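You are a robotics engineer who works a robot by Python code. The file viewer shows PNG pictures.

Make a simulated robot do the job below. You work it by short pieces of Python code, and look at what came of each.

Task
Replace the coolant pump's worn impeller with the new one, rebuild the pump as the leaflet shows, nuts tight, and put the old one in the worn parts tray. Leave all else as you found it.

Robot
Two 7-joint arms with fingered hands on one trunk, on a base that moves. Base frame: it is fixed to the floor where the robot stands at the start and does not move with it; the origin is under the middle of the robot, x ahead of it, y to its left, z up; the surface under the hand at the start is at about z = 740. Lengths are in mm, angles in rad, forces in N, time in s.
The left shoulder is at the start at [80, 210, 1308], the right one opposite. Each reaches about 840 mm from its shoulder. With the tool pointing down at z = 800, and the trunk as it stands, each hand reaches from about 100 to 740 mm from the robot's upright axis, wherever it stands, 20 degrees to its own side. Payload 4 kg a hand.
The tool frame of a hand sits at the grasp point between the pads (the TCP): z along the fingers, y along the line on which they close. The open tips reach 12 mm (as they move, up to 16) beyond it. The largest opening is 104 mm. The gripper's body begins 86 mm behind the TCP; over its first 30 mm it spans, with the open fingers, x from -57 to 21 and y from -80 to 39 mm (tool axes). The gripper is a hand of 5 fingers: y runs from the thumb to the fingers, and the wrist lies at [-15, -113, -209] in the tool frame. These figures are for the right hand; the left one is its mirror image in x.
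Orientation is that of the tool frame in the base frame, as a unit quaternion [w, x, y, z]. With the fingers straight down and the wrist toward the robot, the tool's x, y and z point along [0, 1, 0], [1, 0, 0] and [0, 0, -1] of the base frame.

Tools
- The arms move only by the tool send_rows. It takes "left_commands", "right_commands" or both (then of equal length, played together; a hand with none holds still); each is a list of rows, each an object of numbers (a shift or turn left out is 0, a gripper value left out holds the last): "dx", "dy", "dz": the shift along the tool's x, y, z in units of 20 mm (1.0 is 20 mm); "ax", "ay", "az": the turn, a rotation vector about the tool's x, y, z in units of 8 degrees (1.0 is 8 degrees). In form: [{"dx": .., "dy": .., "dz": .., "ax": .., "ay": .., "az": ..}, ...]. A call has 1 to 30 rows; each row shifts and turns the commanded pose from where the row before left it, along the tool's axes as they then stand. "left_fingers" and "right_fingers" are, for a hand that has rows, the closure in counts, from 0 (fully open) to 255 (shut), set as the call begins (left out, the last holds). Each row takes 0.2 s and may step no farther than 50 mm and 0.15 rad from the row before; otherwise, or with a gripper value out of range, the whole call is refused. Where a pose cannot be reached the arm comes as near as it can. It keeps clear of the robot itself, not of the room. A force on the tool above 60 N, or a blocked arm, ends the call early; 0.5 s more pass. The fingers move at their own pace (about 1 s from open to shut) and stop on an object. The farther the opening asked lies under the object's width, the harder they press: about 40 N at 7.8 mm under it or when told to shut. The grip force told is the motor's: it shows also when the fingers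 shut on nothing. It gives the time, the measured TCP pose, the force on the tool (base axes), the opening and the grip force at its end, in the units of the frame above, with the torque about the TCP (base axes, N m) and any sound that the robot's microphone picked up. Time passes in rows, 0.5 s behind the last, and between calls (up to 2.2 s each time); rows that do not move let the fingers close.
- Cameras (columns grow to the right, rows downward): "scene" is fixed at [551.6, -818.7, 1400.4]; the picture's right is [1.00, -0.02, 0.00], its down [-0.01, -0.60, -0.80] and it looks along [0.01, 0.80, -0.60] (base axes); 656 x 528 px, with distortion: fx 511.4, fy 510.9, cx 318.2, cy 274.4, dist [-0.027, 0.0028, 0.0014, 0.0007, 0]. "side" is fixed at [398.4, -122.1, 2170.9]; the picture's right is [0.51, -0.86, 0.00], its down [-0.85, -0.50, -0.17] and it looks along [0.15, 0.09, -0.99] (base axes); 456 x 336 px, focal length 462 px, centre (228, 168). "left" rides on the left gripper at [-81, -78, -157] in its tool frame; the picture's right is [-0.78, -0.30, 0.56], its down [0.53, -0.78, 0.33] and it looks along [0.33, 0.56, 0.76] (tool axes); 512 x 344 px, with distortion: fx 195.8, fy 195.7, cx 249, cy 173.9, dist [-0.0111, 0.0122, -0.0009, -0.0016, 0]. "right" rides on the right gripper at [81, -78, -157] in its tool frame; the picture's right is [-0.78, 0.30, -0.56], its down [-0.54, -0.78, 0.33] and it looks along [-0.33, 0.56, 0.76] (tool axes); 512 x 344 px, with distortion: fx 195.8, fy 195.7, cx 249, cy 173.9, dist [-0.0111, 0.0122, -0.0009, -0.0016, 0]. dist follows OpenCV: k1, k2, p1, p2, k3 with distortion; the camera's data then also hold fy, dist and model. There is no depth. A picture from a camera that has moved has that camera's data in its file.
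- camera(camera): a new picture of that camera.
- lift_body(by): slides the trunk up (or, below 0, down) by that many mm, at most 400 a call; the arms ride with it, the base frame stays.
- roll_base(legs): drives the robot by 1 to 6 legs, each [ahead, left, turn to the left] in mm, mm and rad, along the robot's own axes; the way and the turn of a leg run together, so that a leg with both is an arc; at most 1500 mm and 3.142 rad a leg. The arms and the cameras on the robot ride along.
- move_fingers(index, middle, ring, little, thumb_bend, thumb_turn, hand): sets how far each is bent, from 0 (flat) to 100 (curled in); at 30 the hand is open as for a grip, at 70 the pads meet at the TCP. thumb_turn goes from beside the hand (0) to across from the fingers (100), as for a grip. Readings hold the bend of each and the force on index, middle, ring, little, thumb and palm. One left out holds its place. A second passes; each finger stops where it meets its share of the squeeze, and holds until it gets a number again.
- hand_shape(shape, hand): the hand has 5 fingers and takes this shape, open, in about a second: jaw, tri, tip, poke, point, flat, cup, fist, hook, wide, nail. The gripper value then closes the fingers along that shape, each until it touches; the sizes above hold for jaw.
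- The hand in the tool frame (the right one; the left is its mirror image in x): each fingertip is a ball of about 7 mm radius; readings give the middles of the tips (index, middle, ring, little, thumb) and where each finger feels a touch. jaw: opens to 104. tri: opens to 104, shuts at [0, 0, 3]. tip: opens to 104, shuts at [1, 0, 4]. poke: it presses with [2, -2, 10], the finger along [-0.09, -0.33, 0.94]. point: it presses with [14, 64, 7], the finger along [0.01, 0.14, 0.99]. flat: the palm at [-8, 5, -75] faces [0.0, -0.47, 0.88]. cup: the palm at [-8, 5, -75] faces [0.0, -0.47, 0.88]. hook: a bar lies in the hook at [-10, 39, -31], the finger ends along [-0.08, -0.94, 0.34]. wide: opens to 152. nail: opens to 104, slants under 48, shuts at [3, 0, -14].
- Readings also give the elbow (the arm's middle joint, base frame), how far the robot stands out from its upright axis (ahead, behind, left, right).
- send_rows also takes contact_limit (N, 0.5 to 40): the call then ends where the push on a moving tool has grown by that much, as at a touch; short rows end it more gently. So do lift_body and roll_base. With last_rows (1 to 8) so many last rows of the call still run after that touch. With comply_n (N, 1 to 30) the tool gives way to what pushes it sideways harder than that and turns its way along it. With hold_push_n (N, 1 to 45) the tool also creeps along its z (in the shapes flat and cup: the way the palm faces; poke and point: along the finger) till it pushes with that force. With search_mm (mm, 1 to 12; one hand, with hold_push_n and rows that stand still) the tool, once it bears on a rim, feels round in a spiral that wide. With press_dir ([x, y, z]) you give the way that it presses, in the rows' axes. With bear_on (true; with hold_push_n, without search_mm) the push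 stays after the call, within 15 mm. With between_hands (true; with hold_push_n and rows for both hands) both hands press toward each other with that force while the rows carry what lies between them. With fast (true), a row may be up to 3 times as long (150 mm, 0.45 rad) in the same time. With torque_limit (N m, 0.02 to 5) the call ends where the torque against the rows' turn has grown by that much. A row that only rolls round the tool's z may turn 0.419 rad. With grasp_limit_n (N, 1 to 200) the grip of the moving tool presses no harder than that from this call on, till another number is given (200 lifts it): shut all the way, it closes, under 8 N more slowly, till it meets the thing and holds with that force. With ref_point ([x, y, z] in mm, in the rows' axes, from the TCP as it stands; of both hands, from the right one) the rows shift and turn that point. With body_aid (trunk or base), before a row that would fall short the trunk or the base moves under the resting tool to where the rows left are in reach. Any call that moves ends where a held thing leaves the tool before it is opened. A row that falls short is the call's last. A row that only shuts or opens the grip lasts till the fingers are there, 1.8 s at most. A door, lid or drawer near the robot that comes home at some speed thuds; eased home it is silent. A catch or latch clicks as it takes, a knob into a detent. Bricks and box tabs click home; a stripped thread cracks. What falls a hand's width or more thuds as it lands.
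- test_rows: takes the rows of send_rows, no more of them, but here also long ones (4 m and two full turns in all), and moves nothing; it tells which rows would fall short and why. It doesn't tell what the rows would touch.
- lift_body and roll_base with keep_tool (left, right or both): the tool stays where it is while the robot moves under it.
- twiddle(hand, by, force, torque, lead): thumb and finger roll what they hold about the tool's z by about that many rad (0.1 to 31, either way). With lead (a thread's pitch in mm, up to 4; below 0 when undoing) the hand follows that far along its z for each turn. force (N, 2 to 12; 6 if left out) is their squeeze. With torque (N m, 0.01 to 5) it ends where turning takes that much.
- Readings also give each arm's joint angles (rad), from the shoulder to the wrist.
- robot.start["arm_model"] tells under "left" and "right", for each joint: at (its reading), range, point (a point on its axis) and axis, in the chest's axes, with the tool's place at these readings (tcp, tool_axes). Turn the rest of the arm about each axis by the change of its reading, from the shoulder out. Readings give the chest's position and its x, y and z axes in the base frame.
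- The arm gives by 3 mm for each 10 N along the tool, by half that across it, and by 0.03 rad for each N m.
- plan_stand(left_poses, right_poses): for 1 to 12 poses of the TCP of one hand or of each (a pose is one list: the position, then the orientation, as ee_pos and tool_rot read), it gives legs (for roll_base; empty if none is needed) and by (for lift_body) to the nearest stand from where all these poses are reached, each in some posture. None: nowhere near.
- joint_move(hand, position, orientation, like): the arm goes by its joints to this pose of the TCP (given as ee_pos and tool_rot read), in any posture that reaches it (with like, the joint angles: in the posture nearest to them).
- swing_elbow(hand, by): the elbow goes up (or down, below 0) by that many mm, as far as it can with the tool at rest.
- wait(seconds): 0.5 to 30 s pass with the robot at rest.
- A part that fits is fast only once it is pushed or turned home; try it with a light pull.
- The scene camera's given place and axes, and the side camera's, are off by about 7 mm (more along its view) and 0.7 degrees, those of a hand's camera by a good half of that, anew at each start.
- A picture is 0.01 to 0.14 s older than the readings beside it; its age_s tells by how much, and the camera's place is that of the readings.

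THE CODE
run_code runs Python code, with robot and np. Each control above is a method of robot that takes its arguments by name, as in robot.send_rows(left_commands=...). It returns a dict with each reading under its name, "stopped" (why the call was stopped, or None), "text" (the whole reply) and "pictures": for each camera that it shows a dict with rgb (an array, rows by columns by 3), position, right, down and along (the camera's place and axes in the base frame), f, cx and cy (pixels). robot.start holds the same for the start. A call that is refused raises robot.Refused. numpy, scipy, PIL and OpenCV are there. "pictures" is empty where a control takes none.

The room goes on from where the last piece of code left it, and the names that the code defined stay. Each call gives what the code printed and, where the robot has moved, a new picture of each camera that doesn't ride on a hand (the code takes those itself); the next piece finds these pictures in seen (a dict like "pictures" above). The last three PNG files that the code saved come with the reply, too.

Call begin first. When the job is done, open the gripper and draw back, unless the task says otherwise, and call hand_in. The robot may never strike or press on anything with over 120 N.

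Request:
begin()

```text
The code runs in /workdir/runs/start0.
time_s: 0.0
left_ee_pos: [534.9, 274.8, 1094.5]
left_tool_rot: [-0.001, 0.707, 0.707, 0.0]
left_wrist_force: [0.3, -0.2, 0.6]
left_torque: [0.0, 0.0, 0.01]
left_width: 104.1
left_grip_force: 0.0
left_shape: jaw
left_bend: [30.0, 30.0, 30.0, 30.0, 30.0, 97.0]
left_finger forces: [0.0, 0.1, 0.1, 0.1, 0.0, 0.0]
left_fingertips: [[-5.5, 58.2, 3.2], [10.5, 59.6, 4.4], [27.9, 59.8, 0.0], [43.2, 56.3, -19.6], [0.1, -58.5, 2.6]]
left_joint angles: [0.257, 0.677, -0.031, 1.775, 0.159, -1.813, -0.136]
left_elbow: [248.4, 257.2, 1061.2]
right_ee_pos: [462.6, -175.3, 1107.5]
right_tool_rot: [0.0, 0.707, 0.707, 0.0]
right_wrist_force: [0.3, -0.1, -1.2]
right_torque: [0.0, 0.05, 0.02]
right_width: 103.7
right_grip_force: 0.0
right_shape: jaw
right_bend: [30.0, 30.0, 30.0, 30.0, 30.0, 97.0]
right_finger forces: [0.1, 0.0, 0.1, 0.0, 0.1, 0.0]
right_fingertips: [[6.7, 57.4, 2.3], [-10.2, 59.4, 4.4], [-28.3, 58.9, 0.1], [-43.8, 57.1, -18.4], [1.0, -58.6, 1.5]]
right_joint angles: [0.133, 0.576, -0.239, 2.093, 0.068, -2.007, 0.162]
right_elbow: [225.4, -234.4, 1045.9]
trunk travel left (down, up): [-683.0, 157.0]
robot x, y, heading: [1.0, 1.9, -0.001]
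stands out: [611.0, 270.0, 338.0, 285.0]
chest position: [3.8, -0.6, 1307.9]
chest axes: [[1.0, 0.0, -0.0026], [0.0, 1.0, -0.0002], [0.0026, 0.0002, 1.0]]
at 0 s; pictures: scene, side
```

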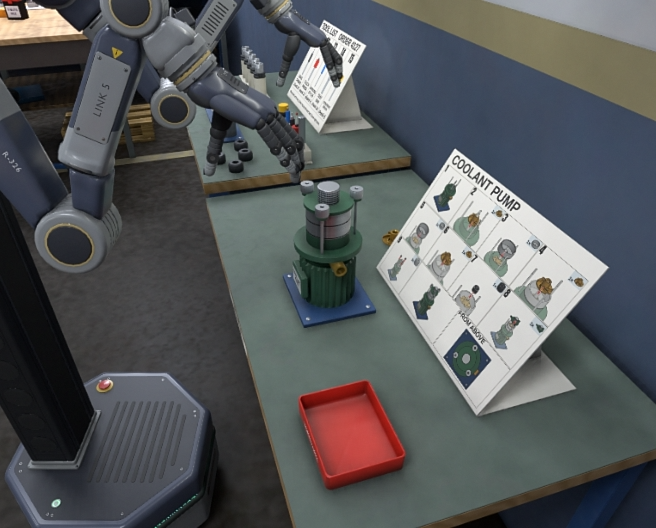

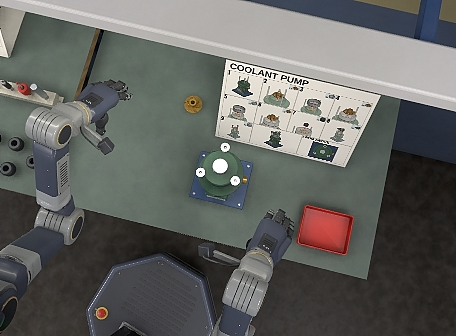

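```python
from PIL import Image
import cv2, os
print(robot.start.keys())
print(robot.start['arm_model'])
def save(p,name,scale=1,crop=None):
    im=Image.fromarray(p['rgb'] if isinstance(p,dict) else p)
    if crop: im=im.crop(crop)
    if scale!=1: im=im.resize((int(im.width*scale),int(im.height*scale)),Image.LANCZOS)
    im.save(name)
r=robot.camera(camera='right'); print(r.keys()); print({k:v for k,v in r['pictures']['right'].items() if k!='rgb'})
save(r['pictures']['right'],'r.png',2)
r=robot.camera(camera='left'); save(r['pictures']['left'],'l.png',2)
s=robot.start['pictures']['scene']
save(s,'s.png',4,(270,140,620,430))
```

```text
dict_keys(['stopped', 'text', 'time_s', 'left_ee_pos', 'left_tool_rot', 'left_wrist_force', 'left_torque', 'left_width', 'left_grip_force', 'left_shape', 'left_bend', 'left_finger forces', 'left_fingertips', 'left_joint angles', 'left_elbow', 'right_ee_pos', 'right_tool_rot', 'right_wrist_force', 'right_torque', 'right_width', 'right_grip_force', 'right_shape', 'right_bend', 'right_finger forces', 'right_fingertips', 'right_joint angles', 'right_elbow', 'trunk travel left (down, up)', 'robot x, y, heading', 'stands out', 'chest position', 'chest axes', 'pictures', 'arm_model'])
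{'left': {'at': [0.25587, 0.67701, -0.03107, 1.77483, 0.15917, -1.81252, -0.13579], 'range': [[-1.8675, 1.8675], [-1.15192, 2.16421], [-2.56563, 2.56563], [0.03491, 2.56563], [-2.86234, 2.86234], [-2.00713, 2.00713], [-3.00197, 3.00197]], 'point': [[76.5, 209.7, 70.3], [76.6, 209.7, 0.3], [131.4, 224.0, -69.7], [243.9, 254.0, -245.6], [288.5, 262.8, -158.7], [415.2, 289.6, -1.1], [457.5, 289.6, -56.8]], 'axis': [[-0.0026, -0.0002, 1.0], [0.2531, -0.9674, 0.0004], [-0.6081, -0.1587, 0.7778], [0.2295, -0.9731, -0.0191], [-0.621, -0.1313, -0.7727], [0.1078, -0.9908, 0.0816], [-0.6051, -0.0002, 0.7962]], 'slides': [False, False, False, False, False, False, False], 'tcp': [529.5, 274.6, -209.8], 'tool_axes': [[0.0, 1.0, 0.0003], [1.0, 0.0, 0.0041], [0.0041, 0.0003, -1.0]]}, 'right': {'at': [0.13299, 0.57544, -0.23998, 2.09335, 0.06807, -2.008, 0.16197], 'range': [[-1.8675, 1.8675], [-1.15192, 2.16421], [-2.56563, 2.56563], [0.03491, 2.56563], [-2.86234, 2.86234], [-2.00713, 2.00713], [-3.00197, 3.00197]], 'point': [[76.5, -210.3, 70.2], [76.6, -210.3, 0.2], [125.4, -216.8, -75.1], [222.4, -234.4, -261.6], [248.4, -220.4, -168.1], [341.3, -190.6, 11.0], [383.7, -190.6, -44.7]], 'axis': [[0.0026, 0.0002, -1.0], [-0.1326, -0.9912, -0.0006], [0.5416, -0.072, -0.8375], [0.0685, -0.9892, 0.1293], [0.4557, 0.1463, 0.878], [0.1287, -0.9869, 0.0977], [0.605, 0.0001, -0.7962]], 'slides': [False, False, False, False, False, False, False], 'tcp': [455.6, -175.6, -197.8], 'tool_axes': [[-0.0003, 1.0, -0.0001], [1.0, 0.0003, 0.004], [0.004, -0.0001, -1.0]]}}
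dict_keys(['stopped', 'text', 'taken', 'pictures'])
{'position': array([ 383.1,  -92.5, 1265.6]), 'right': array([ 0.2973, -0.7759,  0.5564]), 'down': array([-0.7775, -0.535 , -0.3305]), 'along': array([ 0.5541, -0.3343, -0.7624]), 'f': 195.8, 'cx': 249.0, 'cy': 173.9, 'fy': 195.7, 'dist': array([-0.0111,  0.0122, -0.0009, -0.0016,  0.    ]), 'model': 'radial', 'age_s': 0.047}
at 0 s; pictures: r.png, l.png, s.png
```

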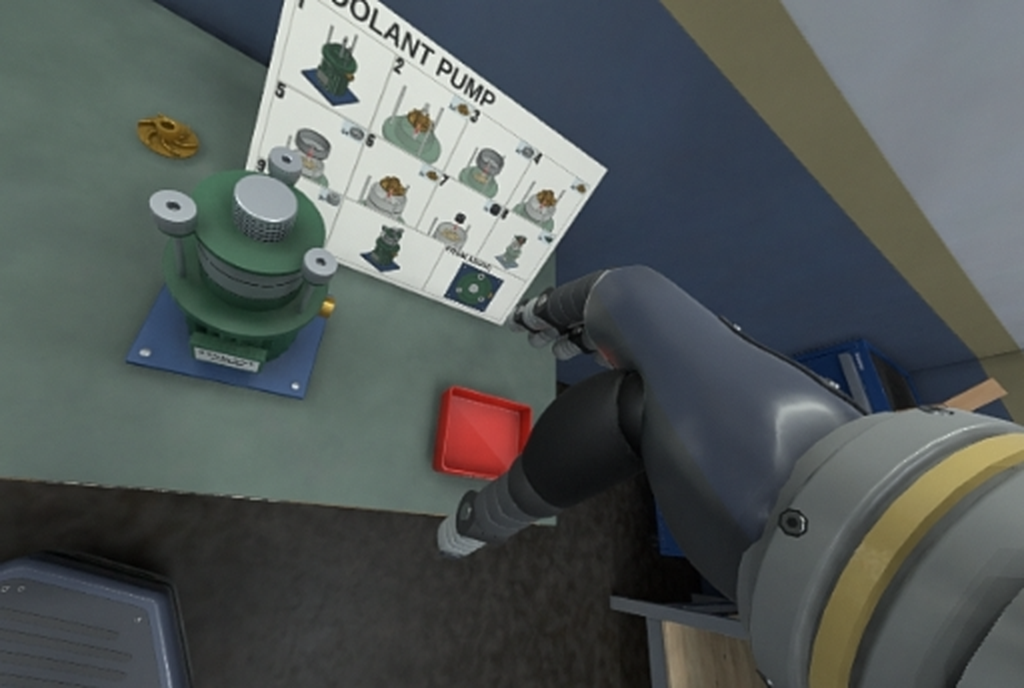

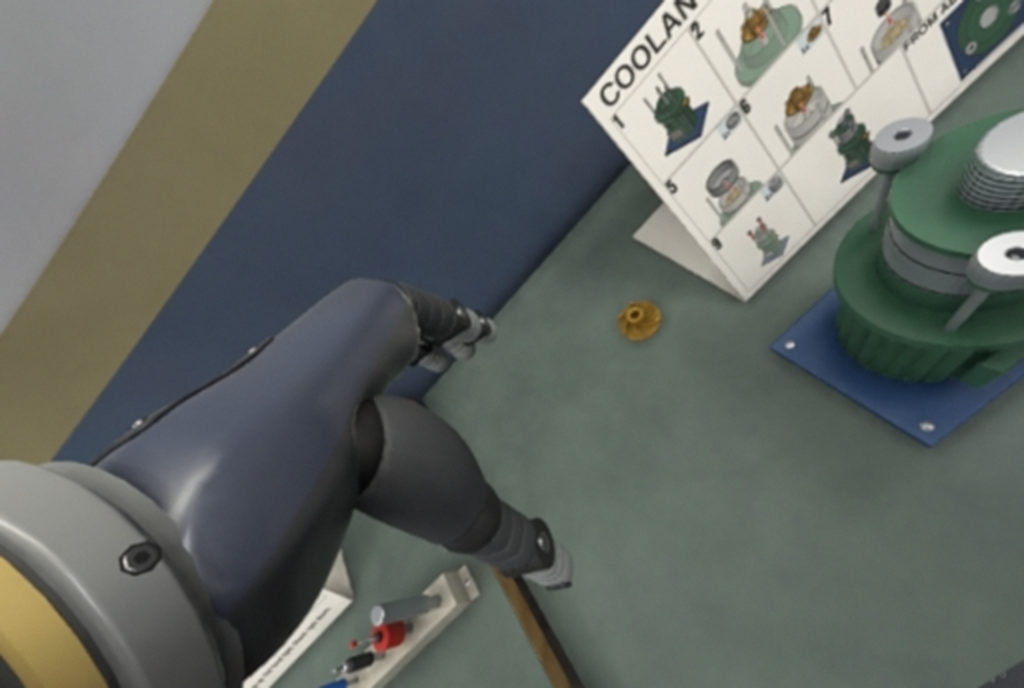

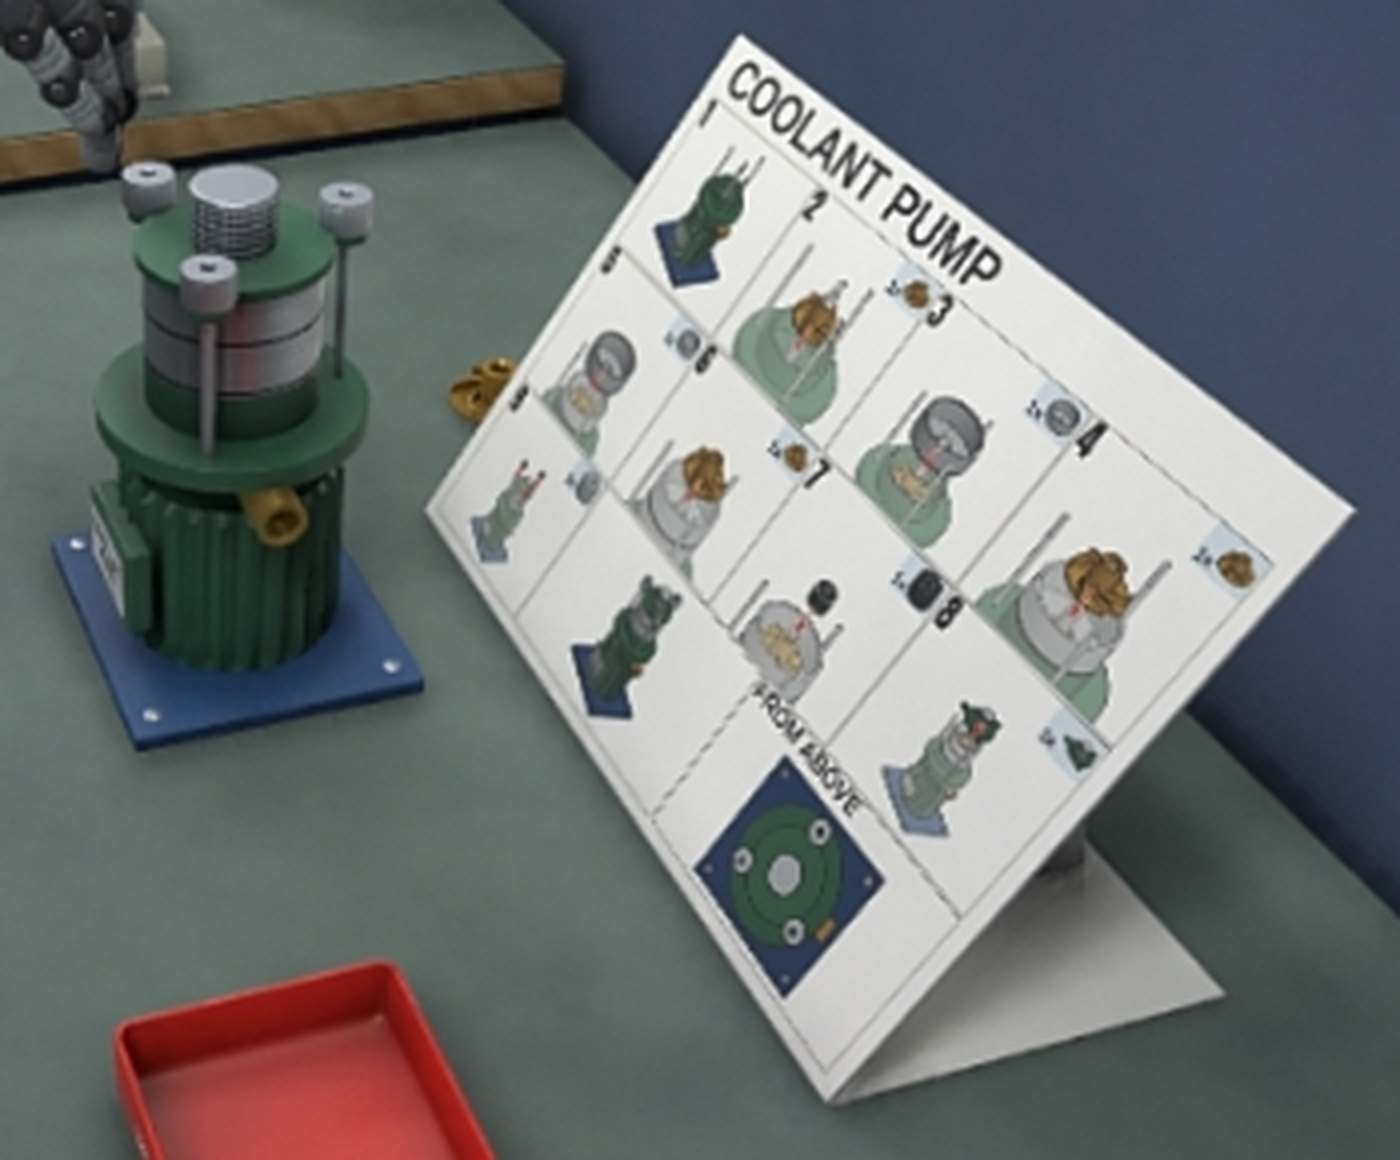

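```python
import time
from scipy.spatial.transform import Rotation as Rot
from scipy.optimize import least_squares
np.set_printoptions(precision=2,suppress=True,linewidth=160)
def Kd(p):
    K=np.array([[p['f'],0,p['cx']],[0,p.get('fy',p['f']),p['cy']],[0,0,1.]])
    d=np.array(p.get('dist',np.zeros(5)),float)
    return K,d
def ray(p,uv):
    K,d=Kd(p)
    x,y=cv2.undistortPoints(np.array([[uv]],float),K,d)[0,0]
    v=x*np.array(p['right'])+y*np.array(p['down'])+np.array(p['along'])
    return np.array(p['position'],float),v/np.linalg.norm(v)
def onz(p,uv,z):
    o,v=ray(p,uv); return o+v*(z-o[2])/v[2]
def proj(p,P):
    K,d=Kd(p); P=np.atleast_2d(np.array(P,float))-np.array(p['position'])
    C=np.stack([P@np.array(p['right']),P@np.array(p['down']),P@np.array(p['along'])],1)
    uv=cv2.projectPoints(C,np.zeros(3),np.zeros(3),K,d)[0][:,0]
    return uv if len(uv)>1 else uv[0]
def tri(*obs):
    A=np.zeros((3,3));b=np.zeros(3);rs=[]
    for p,uv in obs:
        o,v=ray(p,uv);M=np.eye(3)-np.outer(v,v);A+=M;b+=M@o;rs.append((o,M))
    X=np.linalg.solve(A,b)
    return X,np.array([np.linalg.norm(M@(X-o)) for o,M in rs])
def cam(c): return robot.camera(camera=c)['pictures'][c]
S0=cam('scene');D0=cam('side');R0=cam('right');L0=cam('left')
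# nuts
print('nutA(left)',tri((S0,(307,183.5)),(D0,(200.5,172.5)),(R0,(86.5,103.5))))
print('nutB(front right)',tri((S0,(322,207)),(D0,(235,180.5)),(R0,(160,131))))
print('nutC(far)',tri((S0,(357,188.3)),(D0,(225,147.5)),(R0,(142.5,79.5))))
print('knob',tri((S0,(328.5,186)),(D0,(220,166)),(R0,(132.5,99))))
print('newimp',tri((D0,(193,103)),(R0,(84,68)),(L0,(319.5,160))))
print('leaflet TL',tri((S0,(455,148.5)),(L0,(291,50.5))))
print('leaflet TR',tri((S0,(608.5,267.5)),(R0,(303,85))))
print('leaflet BR',tri((S0,(477,415.5)),(R0,(251,162)),(D0,(345,166))))
print('leaflet BL',tri((S0,(376.5,268)),(L0,(372,150)),(D0,(215,137))))
for uv in [(299,397),(368,380),(405,457),(328,481)]: print('tray',onz(S0,uv,765))
save(D0,'d.png',4,(150,50,400,290))
```

```text
nutA(left) (array([538.73,  40.5 , 967.9 ]), array([6.05, 7.99, 2.48]))
nutB(front right) (array([565.55, -50.07, 968.95]), array([5.05, 7.25, 2.54]))
nutC(far) (array([629.79,  18.21, 969.56]), array([6.07, 8.32, 3.44]))
knob (array([577.66,   3.14, 981.92]), array([5.65, 7.83, 2.97]))
newimp (array([733.93, 204.01, 747.87]), array([3.1 , 4.71, 7.15]))
leaflet TL (array([834.93, 128.56, 994.97]), array([2.73, 2.73]))
leaflet TR (array([ 954.05, -269.82,  998.84]), array([2.55, 2.55]))
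leaflet BR (array([ 808.09, -312.37,  742.06]), array([2.47, 3.6 , 4.87]))
leaflet BL (array([684.57,  88.87, 733.51]), array([10.54,  5.01,  6.14]))
tray [ 529.98 -291.86  765.  ]
tray [ 641.6 -258.7  765. ]
tray [ 680.36 -401.22  765.  ]
tray [ 570.97 -436.07  765.  ]
at 0 s; pictures: d.png
```

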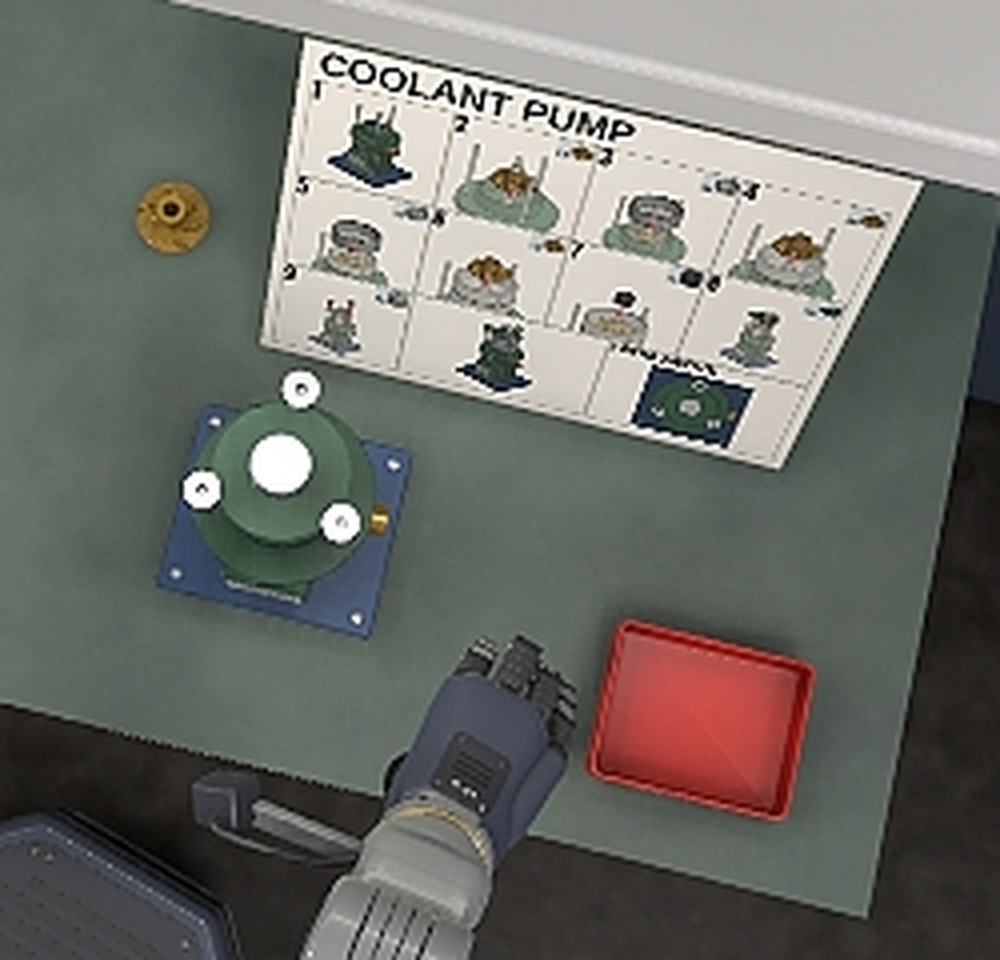

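```python
st=dict(robot.start)
LOG=[]
def upd(r):
    for k,v in r.items():
        if k not in('pictures',): st[k]=v
    return r
def q2R(q): return Rot.from_quat([q[1],q[2],q[3],q[0]]).as_matrix()
def R2q(R):
    q=Rot.from_matrix(R).as_quat(); return [float(q[3]),float(q[0]),float(q[1]),float(q[2])]
def pose(h): return np.array(st[h+'_ee_pos'],float),q2R(st[h+'_tool_rot'])
RD=np.array([[0,1,0],[1,0,0],[0,0,-1.]]).T
def Rz(a): return Rot.from_euler('z',a,degrees=True).as_matrix()
def Rx(a): return Rot.from_euler('x',a,degrees=True).as_matrix()
def Ry(a): return Rot.from_euler('y',a,degrees=True).as_matrix()
def down(yaw): return Rz(yaw)@RD
def mkrows(p0,R0,p1,R1,step=25,astep=0.1,n=None):
    rv=Rot.from_matrix(R0.T@R1).as_rotvec()
    if n is None: n=max(1,int(np.ceil(np.linalg.norm(p1-p0)/step)),int(np.ceil(np.linalg.norm(rv)/astep)))
    rows=[];R=R0.copy();d=(p1-p0)/n;a=rv/n
    for i in range(n):
        l=R.T@d/20; aa=np.degrees(a)/8
        rows.append(dict(dx=float(l[0]),dy=float(l[1]),dz=float(l[2]),ax=float(aa[0]),ay=float(aa[1]),az=float(aa[2])))
        R=R@Rot.from_rotvec(a).as_matrix()
    return rows
def brief(h,r=None):
    p,R=pose(h)
    yaw=np.degrees(np.arctan2(R[1,1],R[0,1]))
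    print(f"[{st['time_s']}] {h} p={p} yaw={yaw:.1f} z={R[:,2].round(3).tolist()} F={st[h+'_wrist_force']} T={st[h+'_torque']} w={st[h+'_width']} g={st[h+'_grip_force']} ff={st[h+'_finger forces']} stop={st['stopped']}")
def send(h,rows,fingers=None,quiet=False,**kw):
    a={h+'_commands':rows}
    if fingers is not None: a[h+'_fingers']=int(fingers)
    r=upd(robot.send_rows(**a,**kw))
    if not quiet: brief(h)
    extra(r)
    return r
known=set(robot.start.keys())
def extra(r):
    for k in r:
        if k not in known: print('   ',k,':',r[k])
def go(h,p1=None,R1=None,step=25,astep=0.1,fingers=None,quiet=False,**kw):
    p0,R0=pose(h)
    p1=p0 if p1 is None else np.array(p1,float); R1=R0 if R1 is None else R1
    rows=mkrows(p0,R0,p1,R1,step,astep)
    while rows:
        r=send(h,rows[:30],fingers,quiet=quiet or len(rows)>30,**kw); rows=rows[30:]
        if r['stopped']: break
    return r
def test(h,p1,R1):
    p0,R0=pose(h)
    rows=mkrows(p0,R0,np.array(p1,float),R1,n=10)
    r=robot.test_rows(**{h+'_commands':rows}); return r['text']
CAM={'right':(np.array([81,-78,-157.]),np.array([[-0.78,0.30,-0.56],[-0.54,-0.78,0.33],[-0.33,0.56,0.76]])),
     'left':(np.array([-81,-78,-157.]),np.array([[-0.78,-0.30,0.56],[0.53,-0.78,0.33],[0.33,0.56,0.76]]))}
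p,R=pose('right')
print(R.T@(R0['position']-p),[R.T@R0[k] for k in('right','down','along')])
print(test('right',[680,-200,1000],down(10)@Rx(20)))
print(test('right',[730,-200,980],down(10)@Rx(-20)))
print(down(10)@Rx(-20))
```

```text
[  82.8  -79.5 -158.1] [array([-0.78,  0.3 , -0.56]), array([-0.54, -0.78,  0.33]), array([-0.33,  0.55,  0.76])]
every row is in reach
right fingertips at the last pose, as now bent (base frame): [[729.0, -185.0, 978.0], [733.0, -201.0, 976.0], [737.0, -218.0, 980.0], [744.0, -232.0, 999.0], [622.0, -210.0, 1019.0]]
every row is in reach
right fingertips at the last pose, as now bent (base frame): [[781.0, -184.0, 997.0], [785.0, -201.0, 996.0], [787.0, -218.0, 1000.0], [781.0, -234.0, 1017.0], [673.0, -210.0, 958.0]]
[[-0.17  0.93  0.34]
 [ 0.98  0.16  0.06]
 [ 0.    0.34 -0.94]]
at 0 s; pictures: scene, side
```

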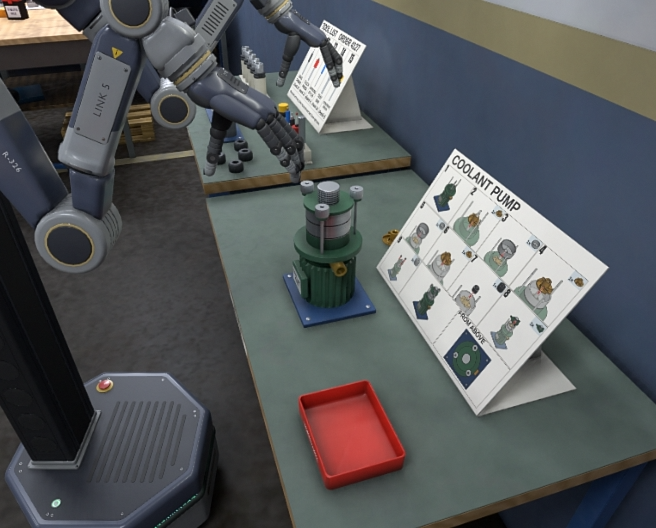

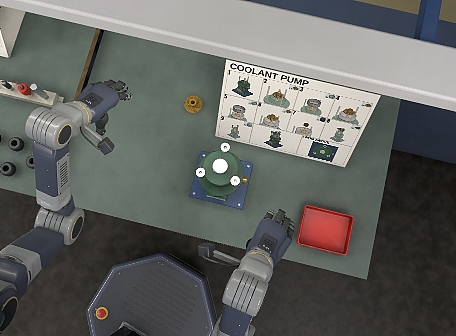

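```python
print(test('right',[785,-180,925],down(17)))
go('right',[680,-200,1060],down(17),fingers=230)
go('right',[760,-185,950],down(17))
P=cam('right');save(P,'r.png',3)
```

```text
right hand would fall short: row 10 (row 10: joint 4 at its end (1 is at the shoulder); short by 24.0 mm and 0.017 rad; the last pose is in reach with the trunk moved by -150.0 mm; with body_aid the robot looks for a place from which the rows are in reach)
right fingertips at the last pose, as now bent (base frame): [[836.0, -157.0, 922.0], [842.0, -173.0, 921.0], [847.0, -189.0, 925.0], [850.0, -204.0, 944.0], [726.0, -197.0, 923.0]]
[2.8] right p=[ 679.1 -200.4 1059.5] yaw=16.8 z=[-0.001, -0.004, -1.0] F=[1.1, 0.6, -0.5] T=[-0.01, 0.01, 0.01] w=8.9 g=0.1 ff=[0.0, 0.0, 0.0, 0.0, 0.0, 0.0] stop=None
    right joints allow a turn about the tool's z of : [1.745, -1.047]
[5.1] right p=[ 759.7 -184.3  952.5] yaw=17.0 z=[0.004, 0.005, -1.0] F=[0.6, 0.9, -0.1] T=[0.0, 0.0, -0.01] w=8.8 g=0.0 ff=[0.0, 0.1, 0.0, 0.1, 0.1, 0.0] stop=None
    right joints allow a turn about the tool's z of : [0.873, 0.0]
at 5 s; pictures: scene, side, r.png
```

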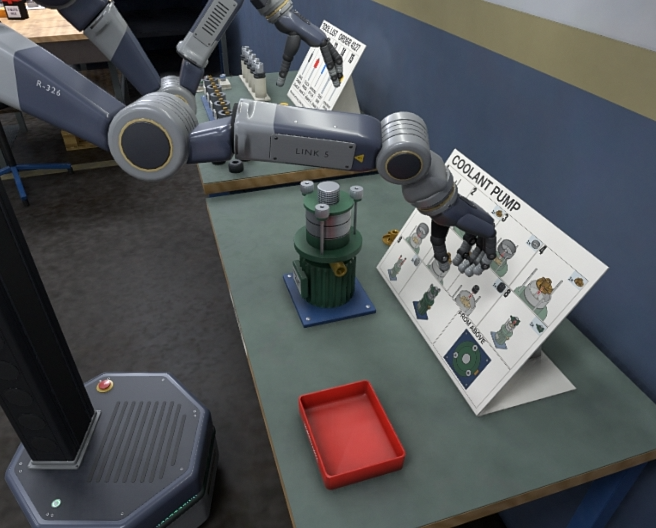

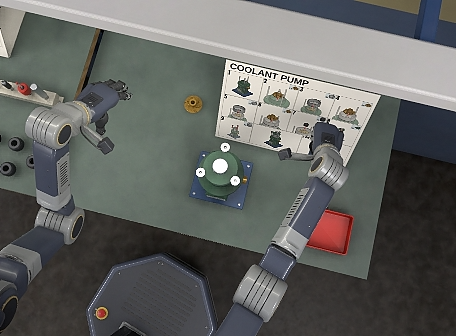

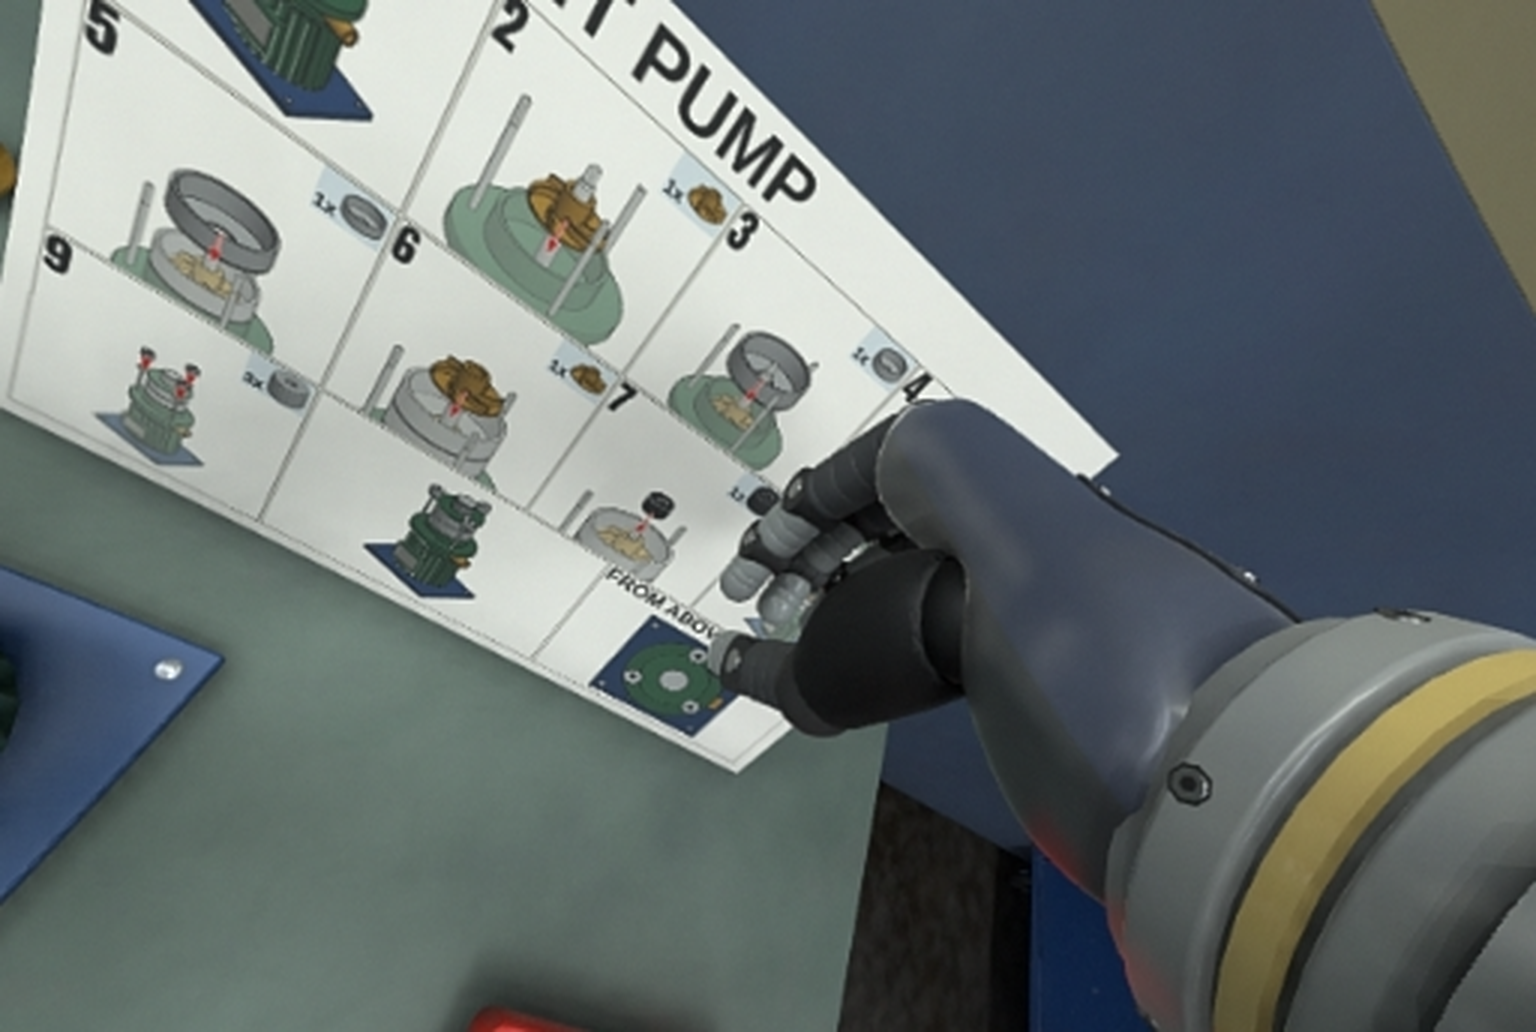

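```python
LP1=P
TL=np.array([834.9,128.6,995]);TR=np.array([954,-269.8,998.8]);BR=np.array([808,-312.4,742]);BL=TL+BR-TR
def rect(p,name,s=3.5):
    W=int(416*s);H=int(297*s)
    u,v=np.meshgrid(np.linspace(-.03,1.03,W),np.linspace(-.03,1.03,H))
    X=TL+u[...,None]*(TR-TL)+v[...,None]*(BL-TL)
    uv=proj(p,X.reshape(-1,3)).reshape(H,W,2).astype(np.float32)
    im=cv2.remap(p['rgb'],uv[...,0],uv[...,1],cv2.INTER_CUBIC)
    Image.fromarray(im).save(name)
rect(LP1,'a.png')
go('right',[740,-300,1000],down(10))
r=upd(robot.lift_body(by=-80));brief('right');brief('left')
go('right',[800,-335,930],down(10))
LP2=cam('right');rect(LP2,'b.png');save(LP2,'r.png',2)
```

```text
[6.8] right p=[ 739.1 -301.3  999. ] yaw=10.1 z=[-0.007, -0.002, -1.0] F=[0.7, 0.5, 0.8] T=[-0.01, 0.01, 0.0] w=8.8 g=0.0 ff=[0.0, 0.1, 0.0, 0.1, 0.0, 0.0] stop=None
    right joints allow a turn about the tool's z of : [1.222, -0.349]
[8.3] right p=[ 738.5 -301.   920.5] yaw=10.1 z=[-0.004, -0.005, -1.0] F=[-0.4, -0.1, 0.6] T=[0.02, 0.0, -0.01] w=8.8 g=0.1 ff=[0.0, 0.0, 0.0, 0.1, 0.1, 0.0] stop=None
[8.3] left p=[ 534.2  275.5 1015.6] yaw=0.0 z=[-0.001, 0.001, -1.0] F=[0.5, -0.4, -0.3] T=[0.02, 0.01, 0.0] w=104.1 g=0.1 ff=[0.1, 0.0, 0.0, 0.0, 0.0, 0.0] stop=None
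[9.3] right p=[ 768.1 -314.8  923.7] yaw=10.2 z=[0.002, -0.001, -1.0] F=[0.4, -0.2, -0.5] T=[-0.01, 0.01, -0.04] w=8.8 g=0.2 ff=[0.0, 0.0, 0.0, 0.1, 0.0, 0.1] stop=None
    right hand out of reach, approached as far as the arm can : row 2 (row 2: joint 4 at its end (1 is at the shoulder); short by 16.0 mm and 0.0 rad)
    right joints allow a turn about the tool's z of : [0.873, 0.0]
at 9 s; pictures: scene, side, a.png, b.png, r.png
```

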